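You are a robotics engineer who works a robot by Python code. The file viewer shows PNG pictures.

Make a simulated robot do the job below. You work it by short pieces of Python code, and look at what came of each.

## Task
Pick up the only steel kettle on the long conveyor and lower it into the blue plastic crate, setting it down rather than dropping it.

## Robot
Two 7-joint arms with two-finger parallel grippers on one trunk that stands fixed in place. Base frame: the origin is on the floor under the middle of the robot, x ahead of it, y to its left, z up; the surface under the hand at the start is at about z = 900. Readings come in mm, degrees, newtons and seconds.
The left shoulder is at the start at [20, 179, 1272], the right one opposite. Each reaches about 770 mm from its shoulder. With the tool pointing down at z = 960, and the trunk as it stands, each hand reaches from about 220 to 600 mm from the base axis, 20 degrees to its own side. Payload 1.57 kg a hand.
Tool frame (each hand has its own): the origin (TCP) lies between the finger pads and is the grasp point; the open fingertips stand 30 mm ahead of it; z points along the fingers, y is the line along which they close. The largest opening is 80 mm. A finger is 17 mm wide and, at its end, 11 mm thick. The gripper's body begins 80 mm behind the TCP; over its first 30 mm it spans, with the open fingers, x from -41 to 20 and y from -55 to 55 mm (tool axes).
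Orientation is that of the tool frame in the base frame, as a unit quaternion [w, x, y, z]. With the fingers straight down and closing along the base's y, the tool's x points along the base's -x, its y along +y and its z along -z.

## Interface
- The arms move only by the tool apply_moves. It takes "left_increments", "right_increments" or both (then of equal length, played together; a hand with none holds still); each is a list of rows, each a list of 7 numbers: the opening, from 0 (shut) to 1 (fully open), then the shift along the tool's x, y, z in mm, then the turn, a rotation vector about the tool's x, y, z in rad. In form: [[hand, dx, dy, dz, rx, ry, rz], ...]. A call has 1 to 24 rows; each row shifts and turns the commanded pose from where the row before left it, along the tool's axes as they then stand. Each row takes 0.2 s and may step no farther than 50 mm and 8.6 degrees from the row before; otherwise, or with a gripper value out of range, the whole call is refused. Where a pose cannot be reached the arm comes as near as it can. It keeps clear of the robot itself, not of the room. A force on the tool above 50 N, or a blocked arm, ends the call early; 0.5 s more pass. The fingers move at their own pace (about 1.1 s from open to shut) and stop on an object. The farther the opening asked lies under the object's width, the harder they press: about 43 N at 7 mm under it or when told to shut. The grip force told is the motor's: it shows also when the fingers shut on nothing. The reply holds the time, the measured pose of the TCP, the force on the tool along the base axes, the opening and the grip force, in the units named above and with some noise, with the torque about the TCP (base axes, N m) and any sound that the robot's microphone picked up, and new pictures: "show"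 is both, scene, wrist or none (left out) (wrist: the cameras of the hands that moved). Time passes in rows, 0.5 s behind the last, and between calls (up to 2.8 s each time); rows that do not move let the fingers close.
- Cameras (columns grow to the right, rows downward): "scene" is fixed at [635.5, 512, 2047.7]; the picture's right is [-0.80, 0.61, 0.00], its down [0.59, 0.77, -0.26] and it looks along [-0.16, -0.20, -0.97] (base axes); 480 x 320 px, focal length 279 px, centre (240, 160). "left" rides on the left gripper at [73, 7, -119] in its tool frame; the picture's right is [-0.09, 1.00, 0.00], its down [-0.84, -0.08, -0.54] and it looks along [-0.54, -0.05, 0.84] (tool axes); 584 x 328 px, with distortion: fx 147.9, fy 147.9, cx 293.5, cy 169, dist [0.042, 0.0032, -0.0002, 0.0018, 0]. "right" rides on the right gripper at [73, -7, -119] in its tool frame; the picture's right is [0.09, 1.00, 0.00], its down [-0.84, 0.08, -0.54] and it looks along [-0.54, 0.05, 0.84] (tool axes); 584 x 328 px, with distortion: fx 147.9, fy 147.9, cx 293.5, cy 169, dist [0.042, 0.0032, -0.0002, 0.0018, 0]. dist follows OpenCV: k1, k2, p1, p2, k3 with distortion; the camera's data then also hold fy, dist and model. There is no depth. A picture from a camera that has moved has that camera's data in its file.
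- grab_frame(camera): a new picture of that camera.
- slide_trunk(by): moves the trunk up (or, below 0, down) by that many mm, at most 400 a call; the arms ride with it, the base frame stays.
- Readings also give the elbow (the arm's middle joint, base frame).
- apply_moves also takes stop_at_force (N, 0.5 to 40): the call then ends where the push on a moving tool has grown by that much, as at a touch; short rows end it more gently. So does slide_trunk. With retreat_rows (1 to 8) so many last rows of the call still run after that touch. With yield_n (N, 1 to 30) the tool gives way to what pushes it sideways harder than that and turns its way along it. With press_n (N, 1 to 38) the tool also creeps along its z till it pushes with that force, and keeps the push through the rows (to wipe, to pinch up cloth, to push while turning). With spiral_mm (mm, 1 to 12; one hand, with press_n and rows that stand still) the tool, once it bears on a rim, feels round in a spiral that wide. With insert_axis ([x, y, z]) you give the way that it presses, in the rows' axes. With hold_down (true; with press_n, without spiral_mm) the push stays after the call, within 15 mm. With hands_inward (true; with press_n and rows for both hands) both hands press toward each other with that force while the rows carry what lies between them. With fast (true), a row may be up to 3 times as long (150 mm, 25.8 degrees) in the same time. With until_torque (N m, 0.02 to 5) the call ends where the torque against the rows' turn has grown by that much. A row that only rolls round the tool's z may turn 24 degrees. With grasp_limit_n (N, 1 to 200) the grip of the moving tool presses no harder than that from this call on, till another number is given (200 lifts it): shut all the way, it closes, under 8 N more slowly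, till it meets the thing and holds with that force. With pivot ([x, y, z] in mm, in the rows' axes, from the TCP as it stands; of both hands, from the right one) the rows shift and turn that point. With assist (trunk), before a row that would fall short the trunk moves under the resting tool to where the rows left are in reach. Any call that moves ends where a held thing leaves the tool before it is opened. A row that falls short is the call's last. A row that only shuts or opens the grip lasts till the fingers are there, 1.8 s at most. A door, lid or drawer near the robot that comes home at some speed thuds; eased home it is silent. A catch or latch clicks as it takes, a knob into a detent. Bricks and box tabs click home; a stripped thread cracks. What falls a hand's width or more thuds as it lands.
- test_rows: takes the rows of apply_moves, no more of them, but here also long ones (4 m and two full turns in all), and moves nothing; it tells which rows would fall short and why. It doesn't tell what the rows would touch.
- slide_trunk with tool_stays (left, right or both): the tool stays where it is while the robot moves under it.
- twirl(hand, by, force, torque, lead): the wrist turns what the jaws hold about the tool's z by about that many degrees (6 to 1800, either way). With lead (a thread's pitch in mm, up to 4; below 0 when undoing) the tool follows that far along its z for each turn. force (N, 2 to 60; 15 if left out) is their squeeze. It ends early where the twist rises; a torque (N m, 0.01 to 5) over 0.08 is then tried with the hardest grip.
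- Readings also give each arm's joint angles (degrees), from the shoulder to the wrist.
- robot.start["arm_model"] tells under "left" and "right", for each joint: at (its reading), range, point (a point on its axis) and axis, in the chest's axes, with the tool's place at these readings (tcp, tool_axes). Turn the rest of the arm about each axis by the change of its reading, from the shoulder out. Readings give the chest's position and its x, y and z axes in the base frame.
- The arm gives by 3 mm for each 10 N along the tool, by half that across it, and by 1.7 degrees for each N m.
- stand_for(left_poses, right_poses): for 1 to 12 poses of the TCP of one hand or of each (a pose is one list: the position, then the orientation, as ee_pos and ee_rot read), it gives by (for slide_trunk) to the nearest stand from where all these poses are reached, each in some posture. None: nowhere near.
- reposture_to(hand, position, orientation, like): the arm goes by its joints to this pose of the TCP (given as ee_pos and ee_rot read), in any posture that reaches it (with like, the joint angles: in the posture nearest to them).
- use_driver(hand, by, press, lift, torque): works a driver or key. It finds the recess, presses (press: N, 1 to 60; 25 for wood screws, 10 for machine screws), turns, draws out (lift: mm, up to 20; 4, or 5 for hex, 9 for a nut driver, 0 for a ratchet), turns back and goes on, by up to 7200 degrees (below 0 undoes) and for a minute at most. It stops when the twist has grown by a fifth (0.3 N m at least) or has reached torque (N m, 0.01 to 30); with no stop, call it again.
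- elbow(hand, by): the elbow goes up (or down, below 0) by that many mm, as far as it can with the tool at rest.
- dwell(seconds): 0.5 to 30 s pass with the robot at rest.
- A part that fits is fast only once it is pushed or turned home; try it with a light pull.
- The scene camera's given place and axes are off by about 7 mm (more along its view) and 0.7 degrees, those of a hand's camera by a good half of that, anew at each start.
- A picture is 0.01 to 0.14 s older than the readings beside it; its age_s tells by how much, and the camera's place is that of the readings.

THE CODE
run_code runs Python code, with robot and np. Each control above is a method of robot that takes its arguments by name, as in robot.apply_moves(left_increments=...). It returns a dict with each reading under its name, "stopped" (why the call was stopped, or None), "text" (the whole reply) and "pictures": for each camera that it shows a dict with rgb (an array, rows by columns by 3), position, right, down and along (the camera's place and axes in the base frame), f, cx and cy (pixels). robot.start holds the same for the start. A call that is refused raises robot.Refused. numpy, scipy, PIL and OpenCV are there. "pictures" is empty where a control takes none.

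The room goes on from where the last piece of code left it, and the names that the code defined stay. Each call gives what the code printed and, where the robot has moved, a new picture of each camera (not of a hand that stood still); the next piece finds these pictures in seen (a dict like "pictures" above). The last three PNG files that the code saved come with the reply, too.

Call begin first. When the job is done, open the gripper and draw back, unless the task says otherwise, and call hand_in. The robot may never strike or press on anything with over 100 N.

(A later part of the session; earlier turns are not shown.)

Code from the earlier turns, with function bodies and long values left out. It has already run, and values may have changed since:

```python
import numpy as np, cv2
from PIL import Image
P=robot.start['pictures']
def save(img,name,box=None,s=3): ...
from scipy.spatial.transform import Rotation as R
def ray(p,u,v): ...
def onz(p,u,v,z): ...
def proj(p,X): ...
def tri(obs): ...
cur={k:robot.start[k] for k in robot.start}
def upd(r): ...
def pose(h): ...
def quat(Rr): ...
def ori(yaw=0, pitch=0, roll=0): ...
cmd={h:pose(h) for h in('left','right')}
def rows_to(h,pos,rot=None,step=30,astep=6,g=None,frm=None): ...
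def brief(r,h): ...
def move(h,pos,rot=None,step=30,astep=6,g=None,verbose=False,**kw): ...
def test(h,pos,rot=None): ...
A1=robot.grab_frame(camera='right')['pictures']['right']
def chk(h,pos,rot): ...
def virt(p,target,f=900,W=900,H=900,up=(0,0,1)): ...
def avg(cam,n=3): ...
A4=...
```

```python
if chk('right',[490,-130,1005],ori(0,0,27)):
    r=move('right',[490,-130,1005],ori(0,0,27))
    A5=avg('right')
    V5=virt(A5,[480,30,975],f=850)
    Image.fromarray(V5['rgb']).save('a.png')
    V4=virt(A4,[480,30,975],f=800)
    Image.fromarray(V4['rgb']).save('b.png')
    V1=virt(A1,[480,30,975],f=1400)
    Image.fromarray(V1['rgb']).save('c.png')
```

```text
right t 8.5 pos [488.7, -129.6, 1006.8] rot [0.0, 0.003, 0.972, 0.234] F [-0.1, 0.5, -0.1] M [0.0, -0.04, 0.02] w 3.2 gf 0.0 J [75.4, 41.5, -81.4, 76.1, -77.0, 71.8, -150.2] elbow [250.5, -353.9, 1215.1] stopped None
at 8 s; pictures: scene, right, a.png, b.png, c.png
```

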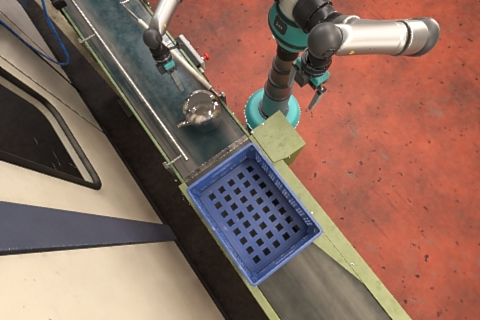

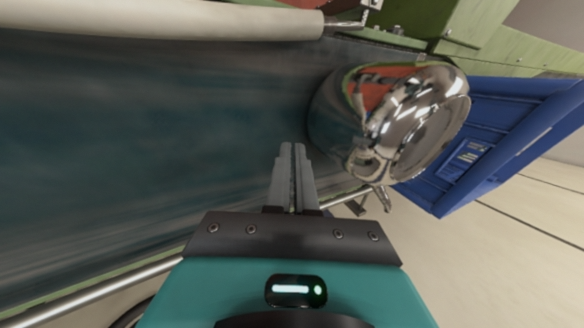

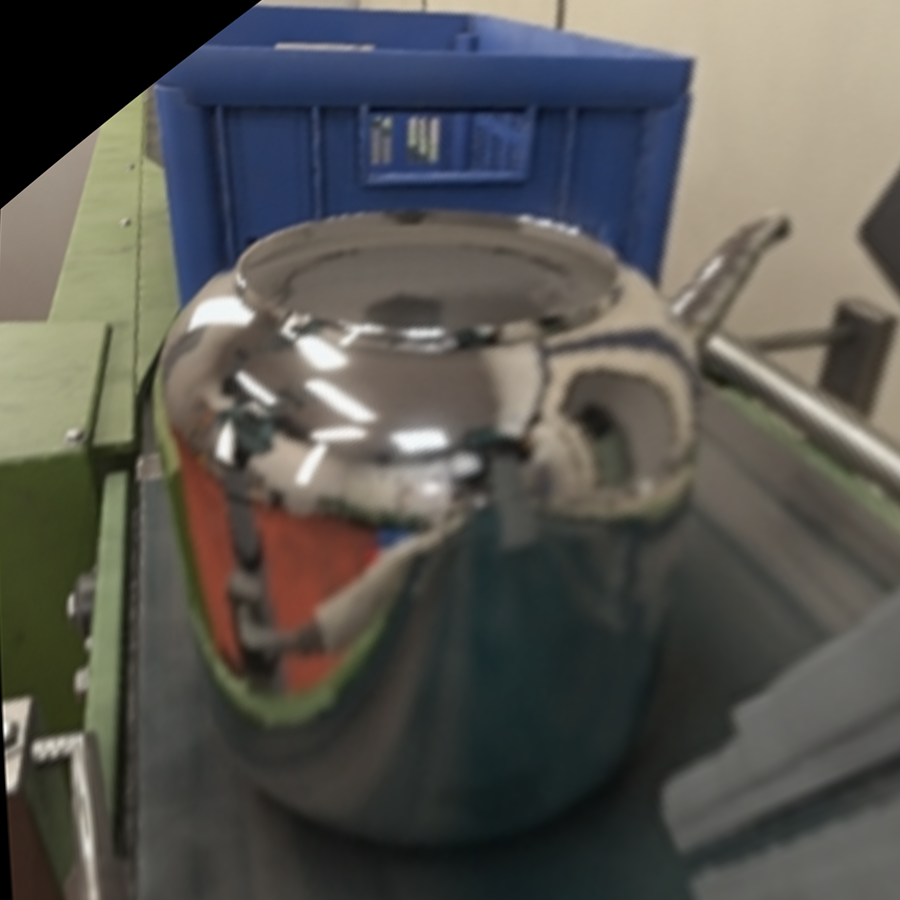

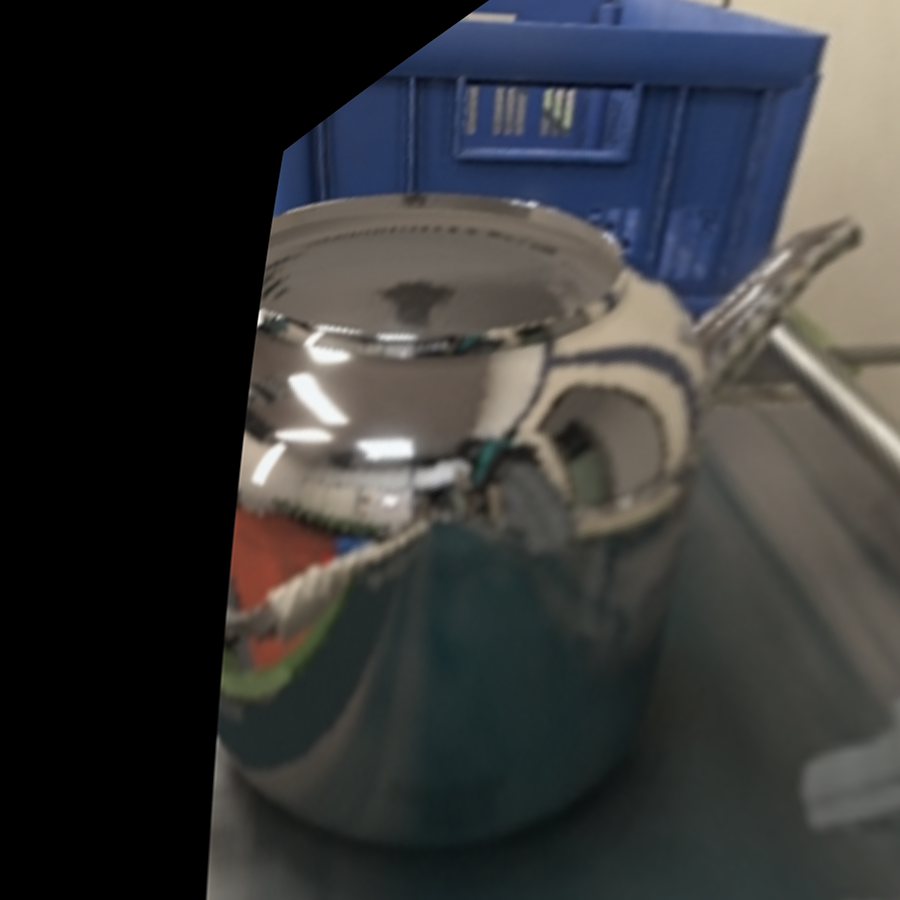

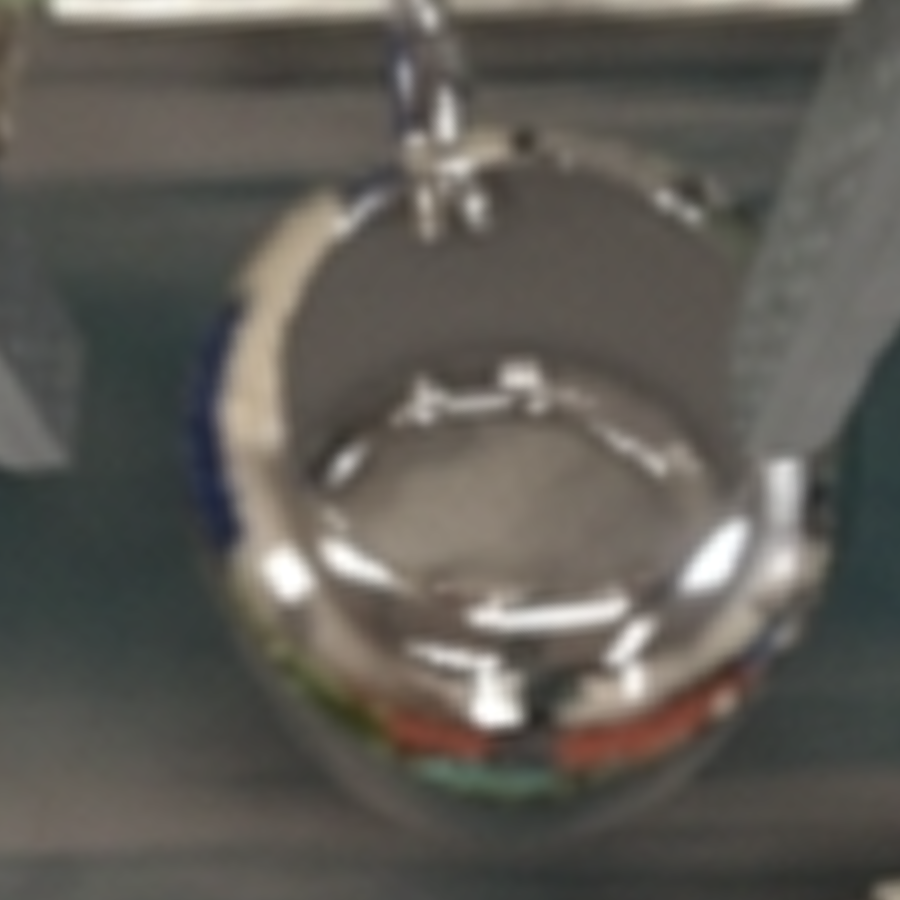

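```python
from scipy.optimize import least_squares
rimobs=[(V5,[(236,278),(260,241),(330,217),(410,209),(500,215),(580,234),(621,278),(600,310),(540,327),(440,335),(340,329),(270,313)]),
(V4,[(275,217),(340,198),(415,192),(500,199),(580,217),(622,255),(618,282),(560,322),(470,339),(390,340),(300,323)]),
(V1,[(282,370),(330,235),(400,185),(520,157),(660,195),(550,615),(360,565),(715,555)])]
def res(x):
    out=[]
    for V,pts in rimobs:
        for u,v in pts:
            X=onz(V,u,v,x[2]); o,d=ray(V,u,v)
            rr=X[:2]-x[:2]; n=rr/np.linalg.norm(rr)
            t=np.array([-n[1],n[0],0]); m=np.cross(t,d); m/=np.linalg.norm(m)
            out.append((np.linalg.norm(rr)-x[3])*abs(m[:2]@n))
    return out
s=least_squares(res,[480,30,1030,48]);print(s.x,np.round(s.fun,1))
C=s.x
# silhouette: closest approach of rays to axis
def sil(V,u,v):
    o,d=ray(V,u,v); t=((C[:2]-o[:2])@d[:2])/(d[:2]@d[:2]); X=o+t*d
    return round(np.linalg.norm(X[:2]-C[:2]),1),round(X[2],1)
for uv in [(225,272),(185,305),(160,360),(153,410),(165,490),(190,600),(215,700),(640,272),(675,315),(697,380),(697,460),(680,560),(650,700)]:
    print(uv,sil(V5,*uv))
for z in (895,900,905):
    print(z,[round(np.linalg.norm(onz(V5,*uv,z)[:2]-C[:2]),1) for uv in [(430,845),(300,815),(570,805)]])
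print('tip',tri([(V5,783,227),(V4,855,232),(A1,288.6,199)]))
print('crate far-near corner',tri([(V5,694,59),(V4,826,36),(P['scene'],187,189)]))
print('crate near corner',tri([(V5,158,80),(P['scene'],252,142),(A1,397,109)]))
```

```text
[ 469.11901489   14.63171187 1042.1286102    49.67236038] [-2.  -1.1 -0.4 -0.5 -1.1 -1.2 -0.3  2.   1.2  0.3  0.2  0.3 -0.5  0.8
  1.   0.8  1.7  1.1  0.3 -0.  -0.8 -1.4 -3.  -1.3  0.3 -0.3 -0.5 -0.9
  0.7  2.1  1.7]
(225, 272) (np.float64(49.8), np.float64(1042.8))
(185, 305) (np.float64(60.2), np.float64(1036.6))
(160, 360) (np.float64(68.0), np.float64(1024.5))
(153, 410) (np.float64(71.8), np.float64(1012.3))
(165, 490) (np.float64(72.8), np.float64(989.3))
(190, 600) (np.float64(72.1), np.float64(952.2))
(215, 700) (np.float64(70.7), np.float64(911.7))
(640, 272) (np.float64(53.4), np.float64(1042.4))
(675, 315) (np.float64(62.9), np.float64(1033.4))
(697, 380) (np.float64(70.4), np.float64(1018.1))
(697, 460) (np.float64(73.6), np.float64(996.4))
(680, 560) (np.float64(73.6), np.float64(964.1))
(650, 700) (np.float64(71.9), np.float64(908.5))
895 [np.float64(62.9), np.float64(65.0), np.float64(64.7)]
900 [np.float64(66.4), np.float64(67.5), np.float64(67.2)]
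905 [np.float64(69.8), np.float64(70.2), np.float64(69.7)]
tip (array([ 596.5,   42.4, 1033.4]), [1.1, 1.8, 0.8])
crate far-near corner (array([ 694.3,  272.4, 1057.9]), [1.0, 2.1, 2.4])
crate near corner (array([ 394.6,  241.8, 1033.5]), [28.8, 26.6, 36.7])
at 8 s; pictures: none, as the robot has not moved
```

```python
W5=virt(A5,[469,15,1030],f=1500,W=1200,H=600)
W4=virt(A4,[469,15,1030],f=1500,W=1200,H=600)
def draw(V,prof,name,c=None):
    c=C if c is None else c
    im=V['rgb'].copy()
    for rr,z in prof:
        th=np.linspace(0,2*np.pi,120)
        uv=proj(V,np.stack([c[0]+rr*np.cos(th),c[1]+rr*np.sin(th),z+0*th],1))
        for u,v in uv: cv2.circle(im,(int(round(u)),int(round(v))),1,(0,255,0),-1)
    Image.fromarray(im).save(name)
Image.fromarray(W5['rgb']).save('a.png')
Image.fromarray(W4['rgb']).save('b.png')
draw(W5,[(49.7,1042),(52,1037),(60,1031),(66,1023),(70,1013),(72.5,1000)],'c.png')
```

```text
at 8 s; pictures: a.png, b.png, c.png
```

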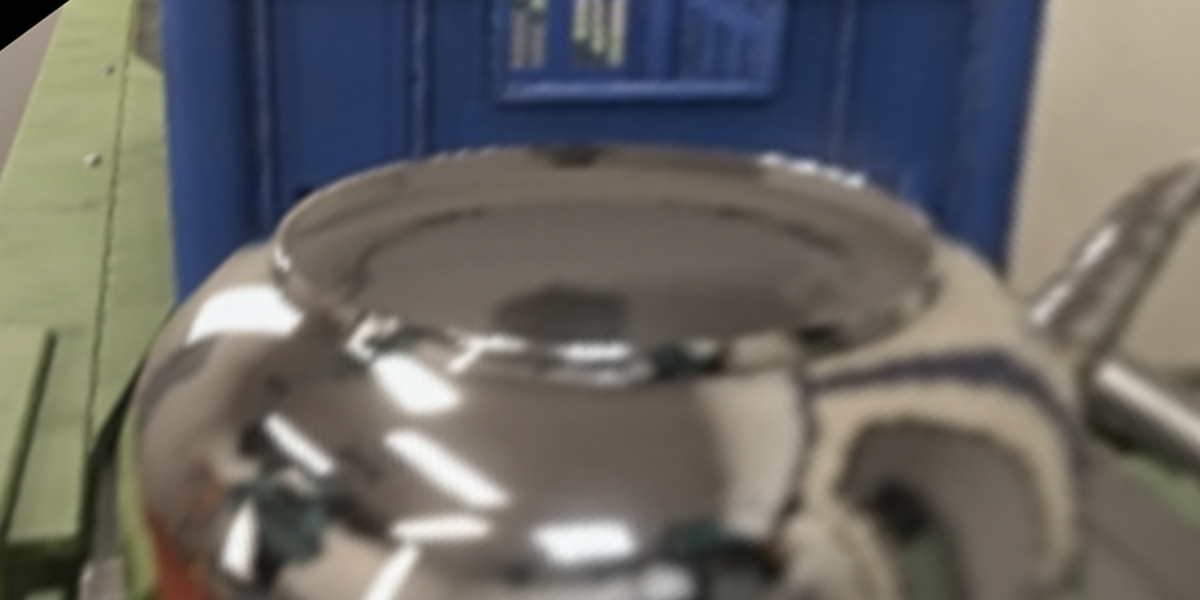

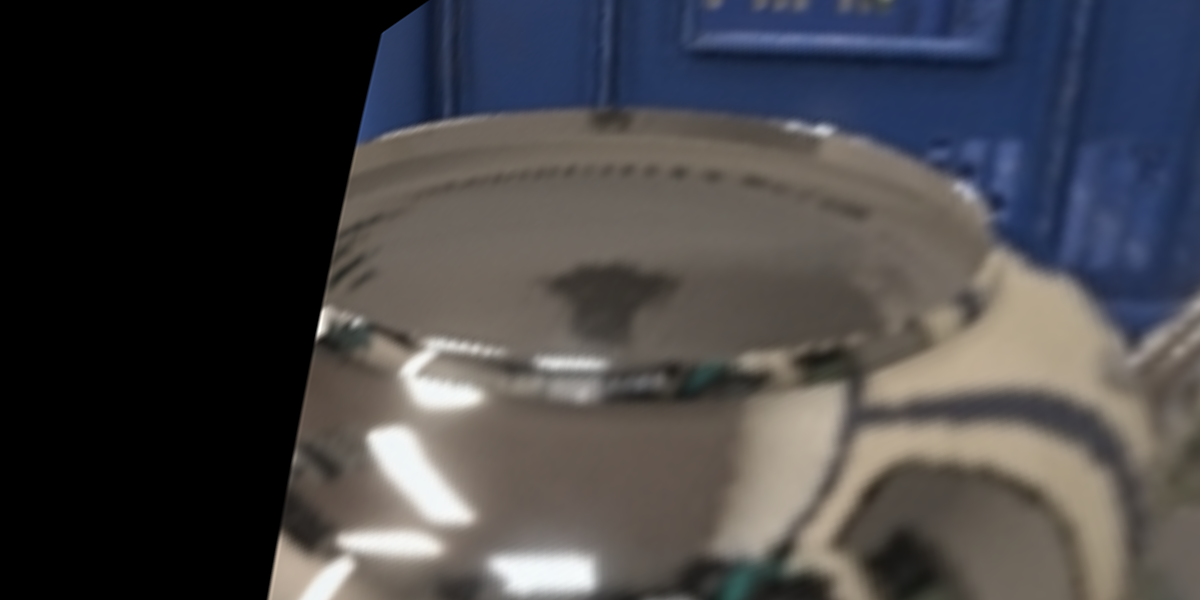

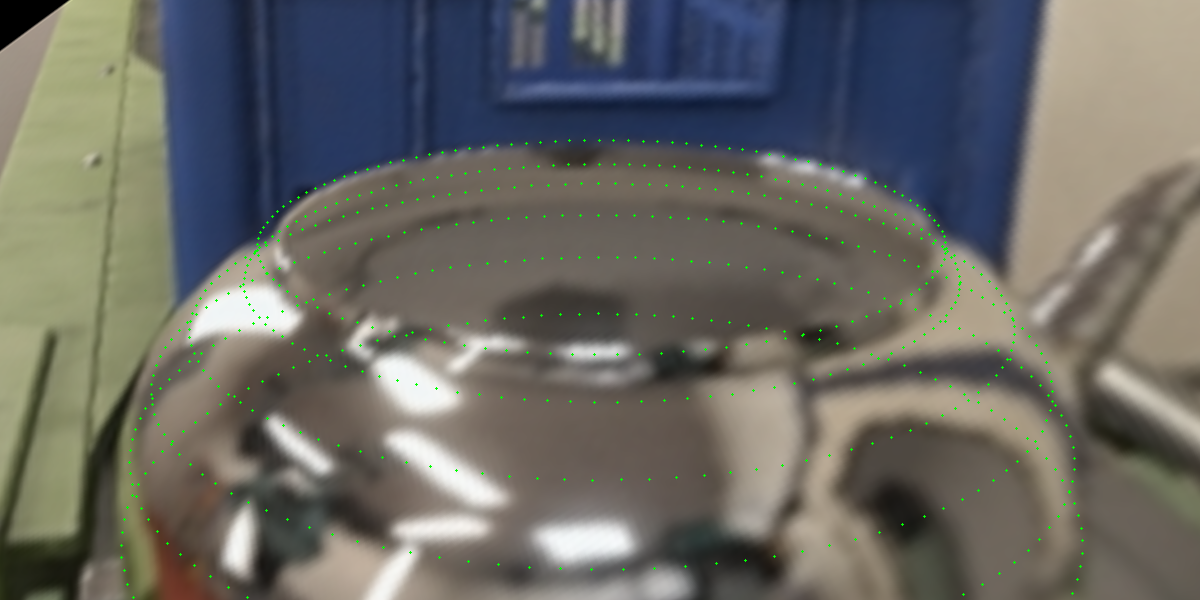

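```python
if chk('right',[450,-290,1100],ori(0,0,27)):
    r=move('right',[450,-290,1100],ori(0,0,27))
cmd['left']=pose('left')
def pinch(c,phi,alpha=30,Rr=60.7,z=1021):
    e=np.array([np.cos(np.radians(phi)),np.sin(np.radians(phi)),0])
    return np.array([c[0],c[1],z])+Rr*e, ori(phi+90,0,-alpha)
def testpath(h,wps):
    rows=[];frm=cmd[h]
    for p,o in wps:
        rr,frm=rows_to(h,p,o,step=200,astep=30,frm=frm);rows+=rr
    print(len(rows),robot.test_rows(**{h+'_increments':rows})['text'])
for phi,phi2 in [(-90,-20),(-70,0),(-60,10)]:
    p,o=pinch(C,phi);p2,o2=pinch((530,440),phi2)
    print(p.round(),o.apply([0,0,1]).round(2),p2.round())
    testpath('left',[(p-o.apply([0,0,130]),o),(p,o),(p+[0,0,210],o),(p2+[0,0,210],o2),(p2,o2),(p2-o2.apply([0,0,130]),o2)])
```

```text
right t 10.3 pos [447.6, -289.0, 1100.1] rot [-0.002, 0.002, 0.972, 0.235] F [-0.3, -0.2, 0.8] M [0.03, -0.02, -0.03] w 3.2 gf 0.1 J [81.8, 61.3, -74.4, 76.2, -69.5, 90.3, -164.1] elbow [182.2, -424.3, 1256.7] stopped None
[ 469.  -46. 1021.] [ 0.   -0.5  -0.87] [ 587.  419. 1021.]
12 left hand would fall short: row 3, 4, 5, 6, 7, 11, 12 (row 3: joint 1, 2 at its end (1 is at the shoulder); short by 22.0 mm and 1.0 degrees; another posture of the arm reaches the last pose; with assist the robot looks for a place from which the rows are in reach)
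[ 490.  -42. 1021.] [ 0.17 -0.47 -0.87] [ 591.  440. 1021.]
12 left hand would fall short: row 4, 5, 6, 7, 11 (row 4: joint 1, 2 at its end (1 is at the shoulder); short by 122.0 mm and 0.0 degrees; another posture of the arm reaches the last pose; with assist the robot looks for a place from which the rows are in reach)
[ 499.  -38. 1021.] [ 0.25 -0.43 -0.87] [ 590.  451. 1021.]
12 left hand would fall short: row 4, 5, 6, 7, 11 (row 4: joint 1, 2 at its end (1 is at the shoulder); short by 117.0 mm and 0.0 degrees; another posture of the arm reaches the last pose; with assist the robot looks for a place from which the rows are in reach)
at 10 s; pictures: scene, right
```

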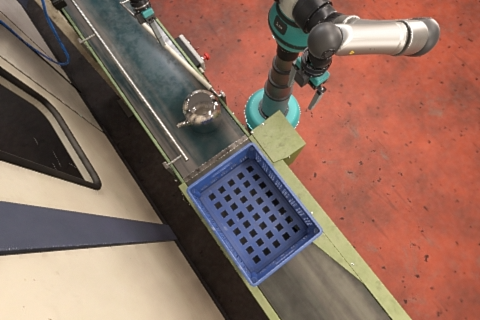

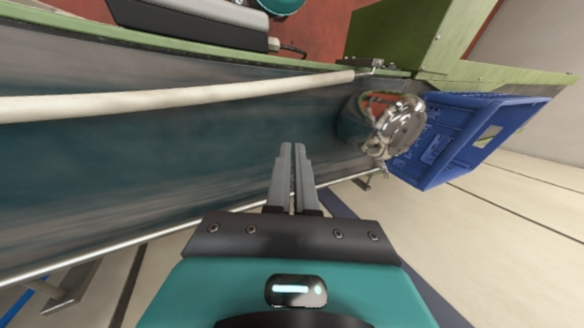

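```python
AM=robot.start['arm_model']
def fk(h,q,chest=(0,0,1272)):
    m=AM[h];Rm=np.eye(3);t=np.zeros(3);pts=[]
    for i in range(7):
        a=np.array(m['axis'][i]);a=a/np.linalg.norm(a);p=np.array(m['point'][i])
        pts.append(Rm@p+t+chest)
        Ri=R.from_rotvec(a*np.radians(q[i]-m['at'][i])).as_matrix()
        t=Rm@(p-Ri@p)+t;Rm=Rm@Ri
    return Rm@np.array(m['tcp'])+t+chest,R.from_matrix(Rm@np.array(m['tool_axes']).T),pts
print(fk('right',cur['right_joint angles'])[0],cur['right_ee_pos'])
def ik(h,p,o,q0,w=0.02,chest=(0,0,1272)):
    rg=np.array(AM[h]['range']);q0=np.clip(q0,rg[:,0]+1,rg[:,1]-1)
    def f(q):
        P_,O_,_=fk(h,q,chest)
        return np.r_[P_-p,300*(O_*o.inv()).as_rotvec(),w*(q-q0)]
    s=least_squares(f,q0,bounds=(rg[:,0],rg[:,1]))
    return s.x,np.linalg.norm(s.fun[:6])
p,o=pinch(C,-80);p2,o2=pinch((530,440),-10)
wps=[(p-o.apply([0,0,130]),o),(p,o),(p+[0,0,210],o),(p2+[0,0,210],o2),(p2,o2),(p2-o2.apply([0,0,130]),o2)]
for q0 in ([90,30,80,90,70,-90,100],[90,30,80,90,-90,90,-80],[60,60,60,90,90,-80,60],[80,50,70,80,80,-80,-100]):
    q=np.array(q0,float);print(q0)
    for P_,O_ in wps:
        q,e=ik('left',P_,O_,q);print('  ',q.round(),round(e,1),fk('left',q)[2][3].round())
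```

```text
[ 448.22494344 -288.40919911 1100.06056082] [447.6, -289.0, 1100.1]
[90, 30, 80, 90, 70, -90, 100]
   [  56.    9.  -21.   90.   58. -115.   57.] 0.0 [ 274.  212. 1131.]
   [ 47.   4. -30.  81.  49. -98.  51.] 0.0 [ 250.  183. 1091.]
   [  75.   -0.  -25.   75.   61. -115.   64.] 0.0 [ 307.  167. 1219.]
   [ 93.  36. -27.  29.  45. -92.  62.] 0.0 [ 262.  340. 1308.]
   [ 60.  39. -21.  42.  51. -73.  63.] 0.0 [ 234.  355. 1177.]
   [ 56.  52. -15.  70.  58. -93.  75.] 0.0 [ 189.  404. 1191.]
[90, 30, 80, 90, -90, 90, -80]
   [  56.   10.  -22.   90. -120.  114. -123.] 0.0 [ 275.  218. 1133.]
   [  47.    4.  -31.   81. -130.   97. -129.] 0.0 [ 251.  187. 1093.]
   [  75.   -0.  -25.   75. -119.  115. -116.] 0.0 [ 307.  167. 1219.]
   [  93.   36.  -27.   29. -135.   92. -118.] 0.0 [ 261.  340. 1308.]
   [  60.   39.  -20.   42. -129.   73. -117.] 0.0 [ 234.  355. 1177.]
   [  56.   52.  -15.   70. -122.   93. -105.] 0.0 [ 189.  404. 1191.]
[60, 60, 60, 90, 90, -80, 60]
   [  58.   13.  -27.   90.   64. -110.   60.] 0.0 [ 276.  233. 1141.]
   [ 49.   7. -35.  81.  54. -94.  54.] 0.0 [ 256.  200. 1100.]
   [  75.    2.  -28.   75.   64. -113.   65.] 0.0 [ 308.  175. 1223.]
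   [ 93.  37. -30.  29.  48. -91.  62.] 0.0 [ 260.  342. 1309.]
   [ 60.  40. -24.  42.  54. -72.  64.] 0.0 [ 233.  358. 1180.]
   [ 57.  54. -19.  70.  61. -91.  76.] 0.0 [ 185.  409. 1197.]
[80, 50, 70, 80, 80, -80, -100]
   [  56.    9.  -21.   90.   58. -115.   57.] 0.0 [ 274.  212. 1131.]
   [ 47.   4. -30.  81.  49. -98.  51.] 0.0 [ 250.  183. 1091.]
   [  75.   -0.  -25.   75.   61. -115.   64.] 0.0 [ 307.  167. 1219.]
   [ 93.  36. -27.  29.  45. -92.  62.] 0.0 [ 262.  340. 1308.]
   [ 60.  39. -21.  42.  51. -73.  63.] 0.0 [ 234.  355. 1177.]
   [ 56.  52. -15.  70.  58. -93.  75.] 0.0 [ 189.  404. 1191.]
at 10 s; pictures: none, as the robot has not moved
```

```python
for q0 in ([90,50,-80,85,100,-70,80],[90,50,-80,85,-70,70,-100]):
    q=np.array(q0,float);print(q0)
    for P_,O_ in wps:
        q,e=ik('left',P_,O_,q);print('  ',q.round(),round(e,1),fk('left',q)[2][3].round())
```

```text
[90, 50, -80, 85, 100, -70, 80]
   [ 89.  35. -80.  90. 102. -72.  64.] 0.0 [ 275.  323. 1272.]
   [ 79.  23. -86.  81.  93. -60.  64.] 0.0 [ 293.  269. 1219.]
   [100.  20. -76.  75. 106. -81.  67.] 0.0 [ 298.  255. 1325.]
   [105.  43. -85.  29.  94. -80.  66.] 0.0 [ 244.  356. 1336.]
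   [ 79.  50. -85.  42.  98. -55.  68.] 0.0 [ 226.  384. 1236.]
   [ 91.  68. -82.  70.  92. -69.  81.] 0.0 [ 156.  438. 1278.]
[90, 50, -80, 85, -70, 70, -100]
   [  91.   35.  -83.   90.  -76.   71. -116.] 0.0 [ 274.  324. 1279.]
   [  80.   24.  -89.   81.  -86.   59. -116.] 0.0 [ 294.  270. 1225.]
   [ 101.   21.  -79.   75.  -72.   80. -113.] 0.0 [ 296.  256. 1331.]
   [ 106.   43.  -87.   29.  -84.   79. -114.] 0.0 [ 243.  357. 1337.]
   [  80.   50.  -87.   42.  -80.   54. -112.] 0.0 [ 226.  384. 1239.]
   [ 93.  68. -85.  70. -87.  68. -99.] 0.0 [ 155.  439. 1281.]
at 10 s; pictures: none, as the robot has not moved
```

```python
pt,ot=np.array([430,120,1280.]),ori(10,0,-10)
qt,e=ik('left',pt,ot,np.array([100,35,-80,85,105,-85,65.]));print(qt.round(),e)
qc=np.array(cur['left_joint angles'])
for s_ in np.linspace(0,1,7):
    P_,O_,pts=fk('left',qc+(qt-qc)*s_);print(P_.round(),O_.apply([0,0,1]).round(2),pts[3].round())
r=upd(robot.reposture_to(hand='left',position=pt.tolist(),orientation=quat(ot),like=qt.tolist()))
print(r['text']);cmd['left']=(pt,ot)
testpath('left',wps)
```

```text
[ 112.   36.  -80.   83.  111. -105.   63.] 0.002452180677954644
[ 266.  301. 1336.] [ 0.  0. -1.] [  23.  394. 1471.]
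[ 262.  361. 1312.] [ 0.12 -0.25 -0.96] [  -5.  443. 1397.]
[ 285.  374. 1268.] [ 0.16 -0.46 -0.87] [  14.  468. 1320.]
[ 331.  338. 1235.] [ 0.11 -0.59 -0.8 ] [  74.  467. 1269.]
[ 381.  267. 1229.] [ 0.01 -0.6  -0.8 ] [ 151.  441. 1261.]
[ 414.  186. 1248.] [-0.05 -0.45 -0.89] [ 218.  393. 1299.]
[ 430.  120. 1280.] [ 0.03 -0.17 -0.98] [ 252.  328. 1369.]
clock: 14.3
left_ee_pos: [430.1, 120.2, 1279.5]
left_ee_rot: [0.008, -0.085, 0.992, -0.089]
left_wrist_force: [0.6, 0.9, 0.2]
left_moment: [-0.01, 0.03, 0.01]
left_width: 80.1
left_gripper_force: 0.1
left_joint angles: [109.1, 35.7, -75.9, 82.7, 108.6, -107.4, 63.8]
left_elbow: [256.7, 328.3, 1362.4]
right_ee_pos: [449.2, -289.0, 1099.2]
right_ee_rot: [-0.003, 0.003, 0.972, 0.234]
right_wrist_force: [0.1, -0.4, -0.6]
right_moment: [-0.01, 0.03, -0.01]
right_width: 3.2
right_gripper_force: 0.0
right_joint angles: [83.5, 61.5, -77.0, 76.1, -68.6, 89.5, -164.4]
right_elbow: [183.5, -423.2, 1257.3]
trunk travel left (down, up): [-325.0, 245.0]
chest position: [-0.1, -0.9, 1271.4]
chest axes: [[1.0, 0.0, -0.0001], [0.0, 1.0, 0.0002], [0.0001, -0.0002, 1.0]]
10 every row is in reach
at 14 s; pictures: scene, left
```

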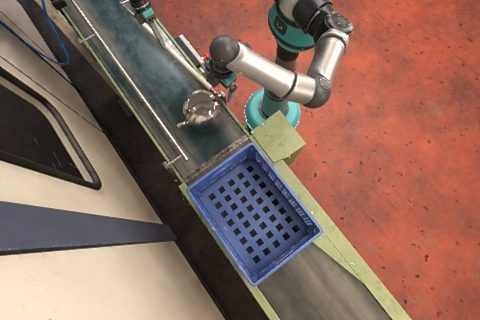

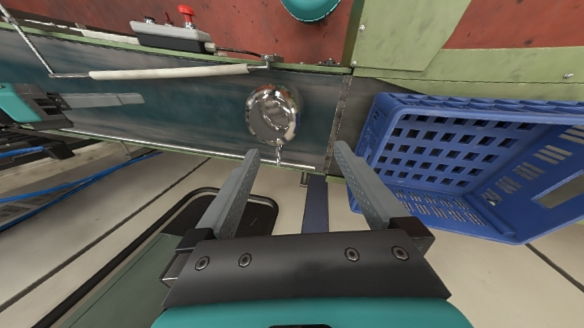

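```python
L0=avg('left')
r=move('left',*wps[0],g=0.8)
L1=avg('left')
U1=virt(L1,[469,15,1030],f=1000,up=(1,0,0))
Image.fromarray(U1['rgb']).save('a.png')
draw(U1,[(48,1042),(72.5,1000)],'b.png')
```

```text
left t 16.2 pos [468.3, 19.9, 1132.1] rot [0.023, -0.084, 0.962, -0.258] F [-0.1, 0.0, 0.0] M [-0.04, 0.04, 0.01] w 64.2 gf 0.1 J [86.4, 34.6, -76.5, 90.0, 99.8, -74.2, 64.3] elbow [269.5, 322.8, 1260.1] stopped None
at 16 s; pictures: scene, left, a.png, b.png
```

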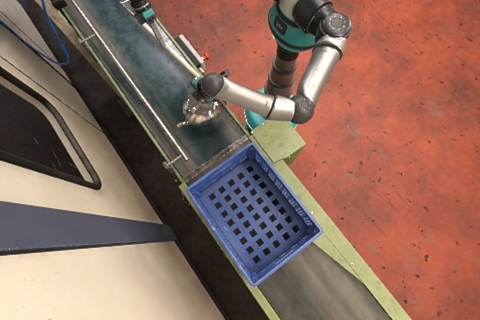

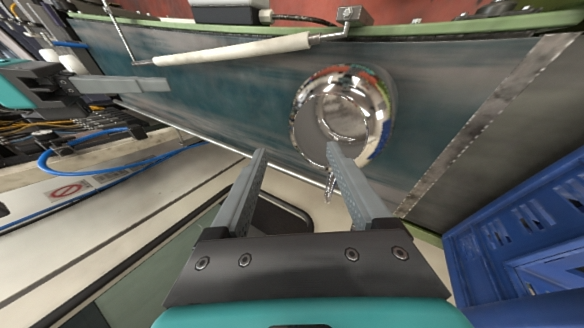

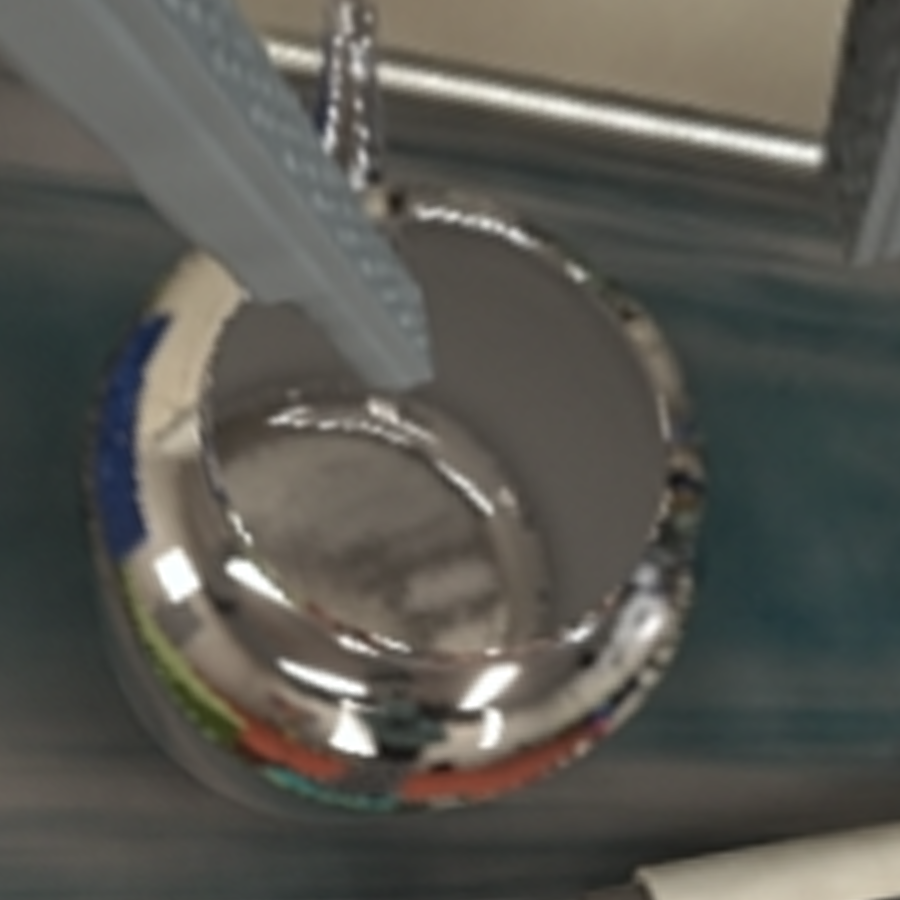

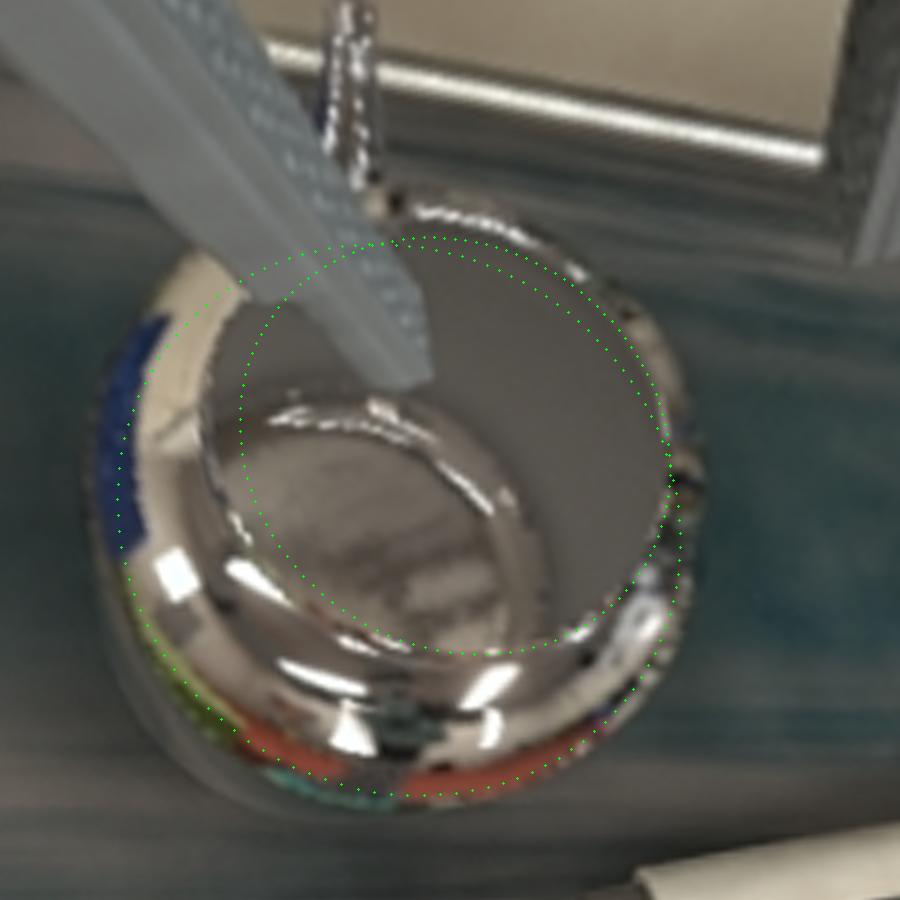

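```python
U1pts=[(197,425),(210,350),(238,298),(420,210),(480,217),(530,240),(580,273),(640,350),(666,430),(662,520),(625,595),(575,637),(490,657),(400,650),(320,615),(243,535),(210,480)]
rimobs=[rimobs[0],rimobs[1],(U1,U1pts)]
s=least_squares(res,[480,30,1030,48]);print(s.x,np.round(s.fun,1))
C2=s.x
r=move('left',np.array([500,30,1110]),ori(10,0,-20))
L2=avg('left')
U2=virt(L2,[473,20,1030],f=850,up=(1,0,0))
Image.fromarray(U2['rgb']).save('a.png')
draw(U2,[(C2[3],C2[2])],'b.png',C2)
```

```text
[ 471.37059696   18.29677473 1041.26220049   51.49890961] [-1.6 -1.4 -0.9 -1.1 -2.  -2.6 -2.   1.4  1.   0.4  0.4  0.7 -0.7  0.3
  0.3 -0.3  0.2 -1.7 -2.1 -0.8 -0.9 -1.2 -2.5  1.4  0.7  0.4  1.3  1.9
  1.2  1.3  0.6  0.3  0.7  1.3  1.4 -0.2 -0.4 -0.3 -0.5  0.8]
left t 17.1 pos [500.1, 29.6, 1111.9] rot [0.014, -0.085, 0.981, -0.173] F [-0.4, 0.2, 1.2] M [-0.01, -0.01, -0.01] w 64.2 gf 0.0 J [88.8, 26.6, -80.5, 76.2, 97.1, -81.2, 59.2] elbow [291.8, 284.5, 1272.1] stopped None
at 17 s; pictures: scene, left, a.png, b.png
```

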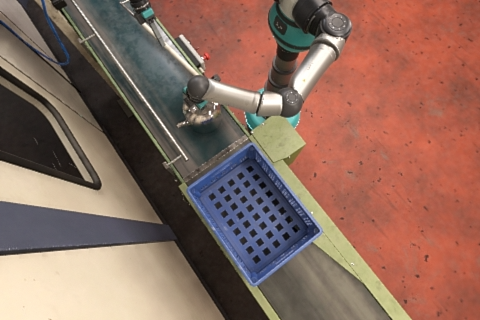

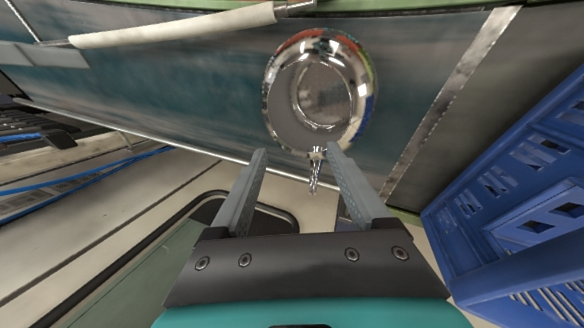

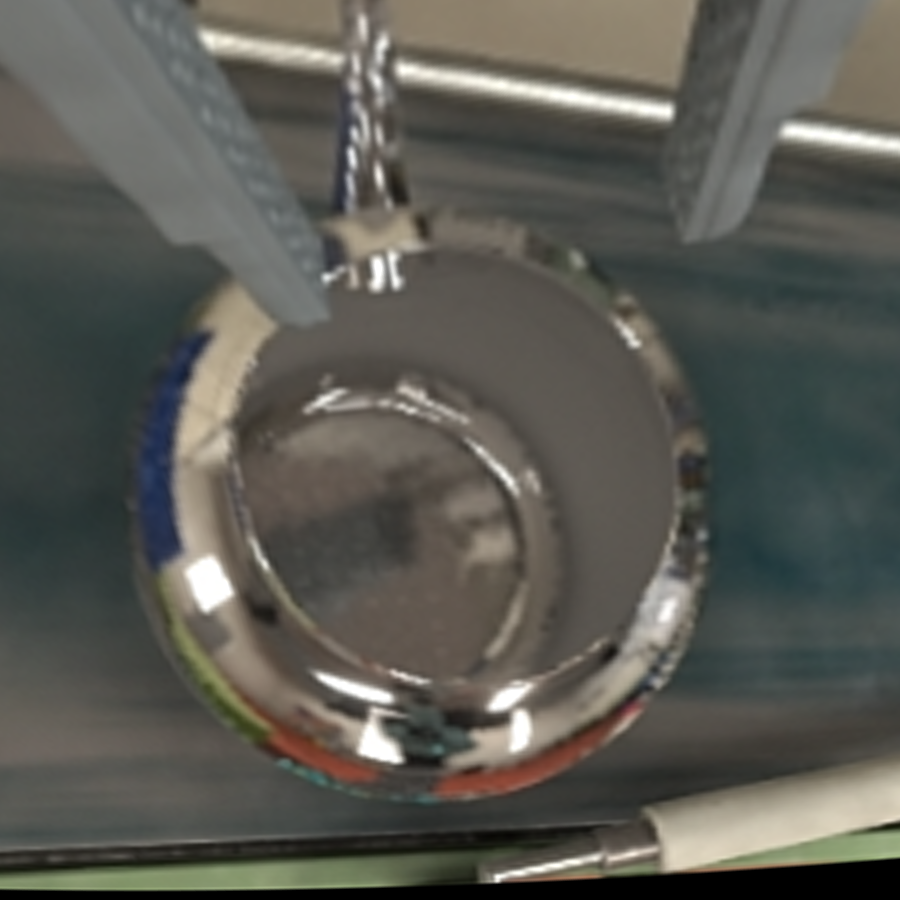

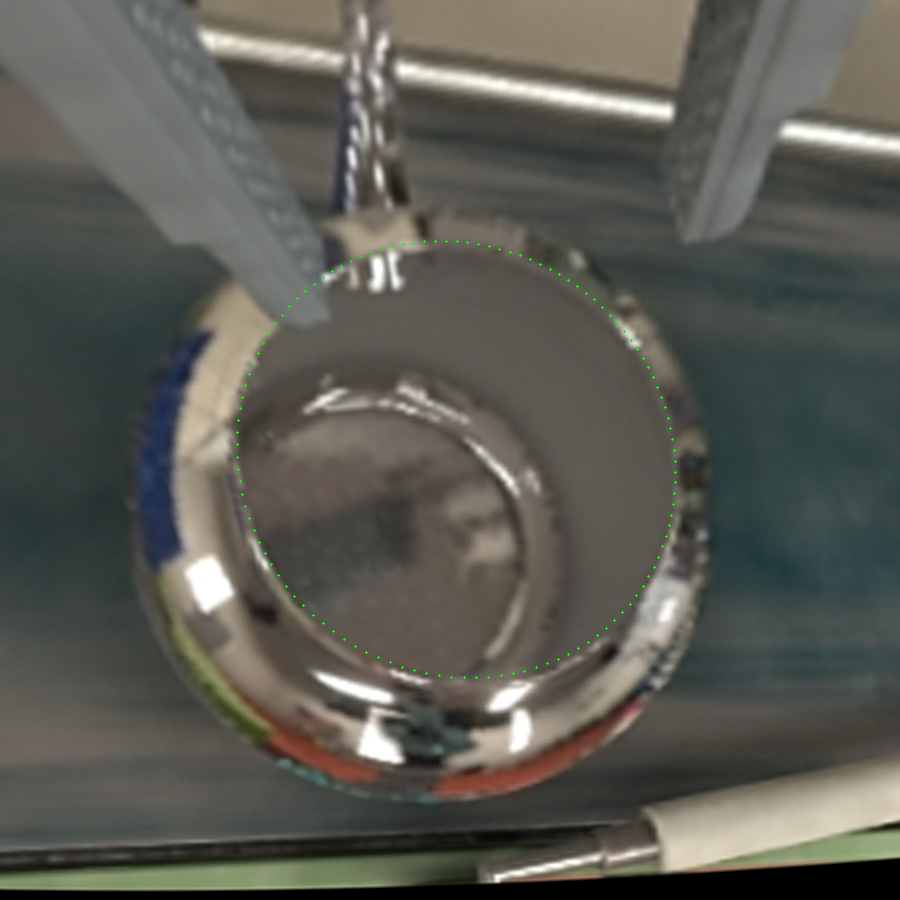

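```python
C=C2.copy();C[1]=19
pl,ol=pose('left')
T=virt(L2,pl+ol.apply([0,0,15]),f=1100,up=ol.apply([-1,0,0]),H=600)
im=T['rgb'].copy()
for sy in(-1,1):
  for yy in (32.1,43.1):
    for xx in(-8.5,8.5):
      for zz in (30,0):
        u,v=proj(T,pl+ol.apply([xx,sy*yy,zz]))[0];cv2.circle(im,(int(u),int(v)),3,(0,255,0) if zz else (255,0,0),-1)
Image.fromarray(im).save('a.png')
draw(U2,[(51.5,1041),(64,1031),(70,1022),(74,1011),(75,1000)],'b.png')
draw(W5,[(51.5,1041),(64,1031),(70,1022),(74,1011),(75,1000)],'c.png')
```

```text
at 17 s; pictures: a.png, b.png, c.png
```

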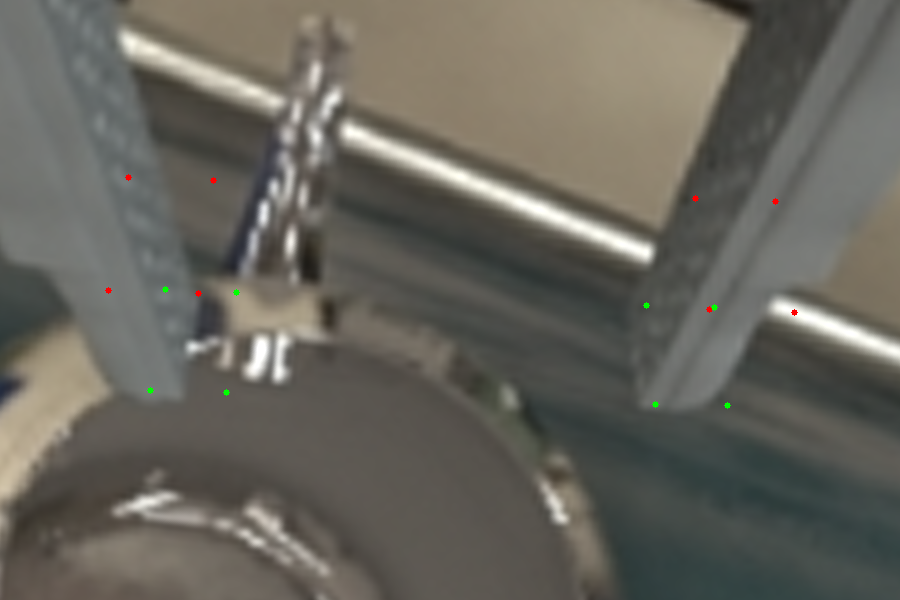

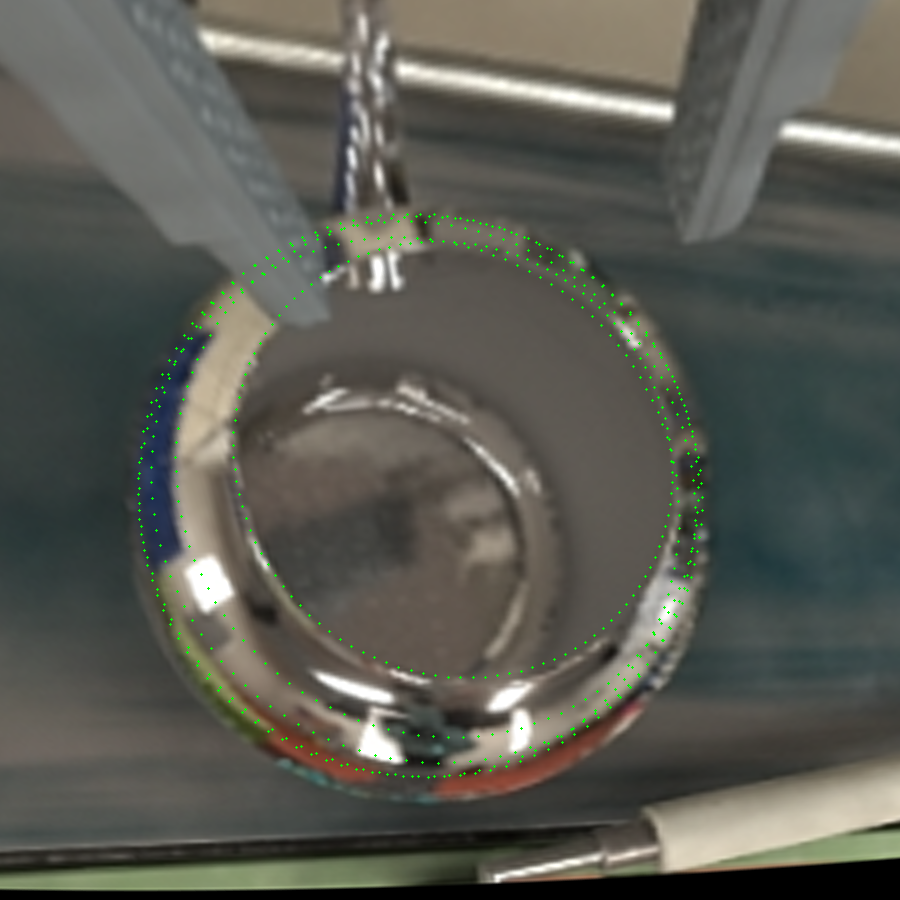

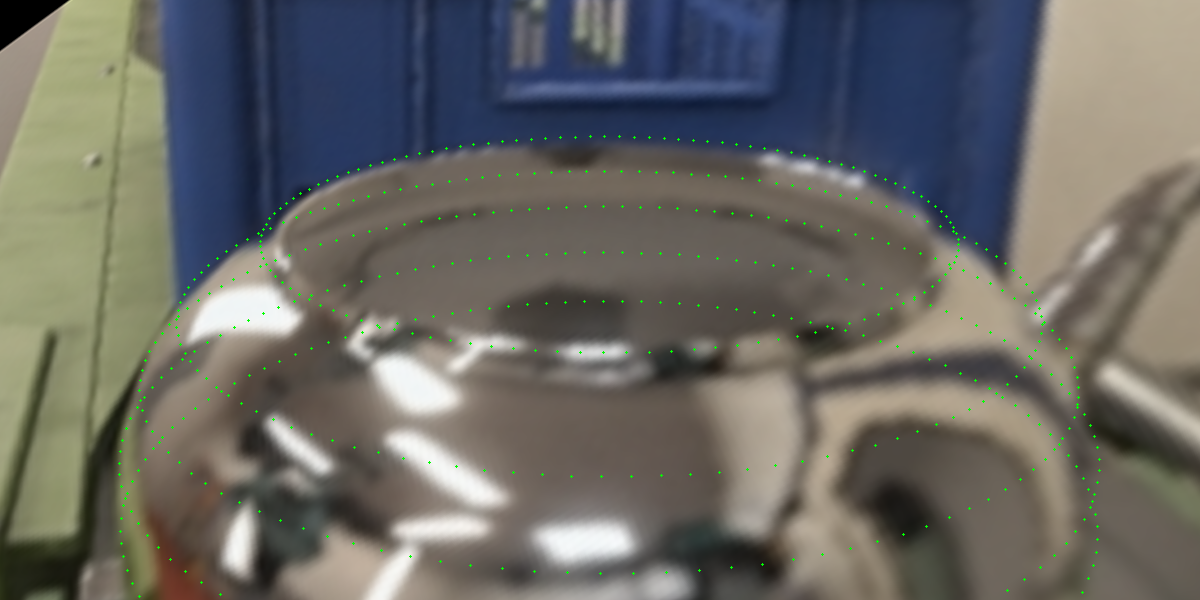

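```python
C=np.array([470,16,1041,49.5])
pg,og=pinch(C,-80,30,61.5,1020)
r=move('left',pg-og.apply([0,0,85]),og,g=0.6)
r=move('left',pg,og,step=8,stop_at_force=5)
L3=avg('left');A6=avg('right')
pl,ol=pose('left')
Image.fromarray(virt(L3,pl+ol.apply([0,0,0]),f=700,up=(0,0,1))['rgb']).save('a.png')
Image.fromarray(virt(A6,[470,0,1000],f=1200)['rgb']).save('b.png')
```

```text
left t 17.9 pos [473.4, -4.1, 1093.6] rot [0.023, -0.084, 0.962, -0.258] F [0.2, 0.1, 1.0] M [-0.01, 0.02, 0.0] w 48.3 gf 0.0 J [84.0, 31.4, -80.2, 88.4, 97.0, -69.1, 64.7] elbow [281.1, 307.5, 1246.7] stopped None
left t 21.7 pos [480.5, -45.0, 1021.7] rot [0.023, -0.084, 0.962, -0.258] F [-0.1, 0.0, -0.3] M [0.02, 0.02, -0.01] w 48.3 gf 0.1 J [76.8, 23.5, -83.1, 81.1, 90.6, -62.3, 63.7] elbow [289.9, 270.0, 1211.5] stopped None
at 22 s; pictures: scene, left, a.png, b.png
```

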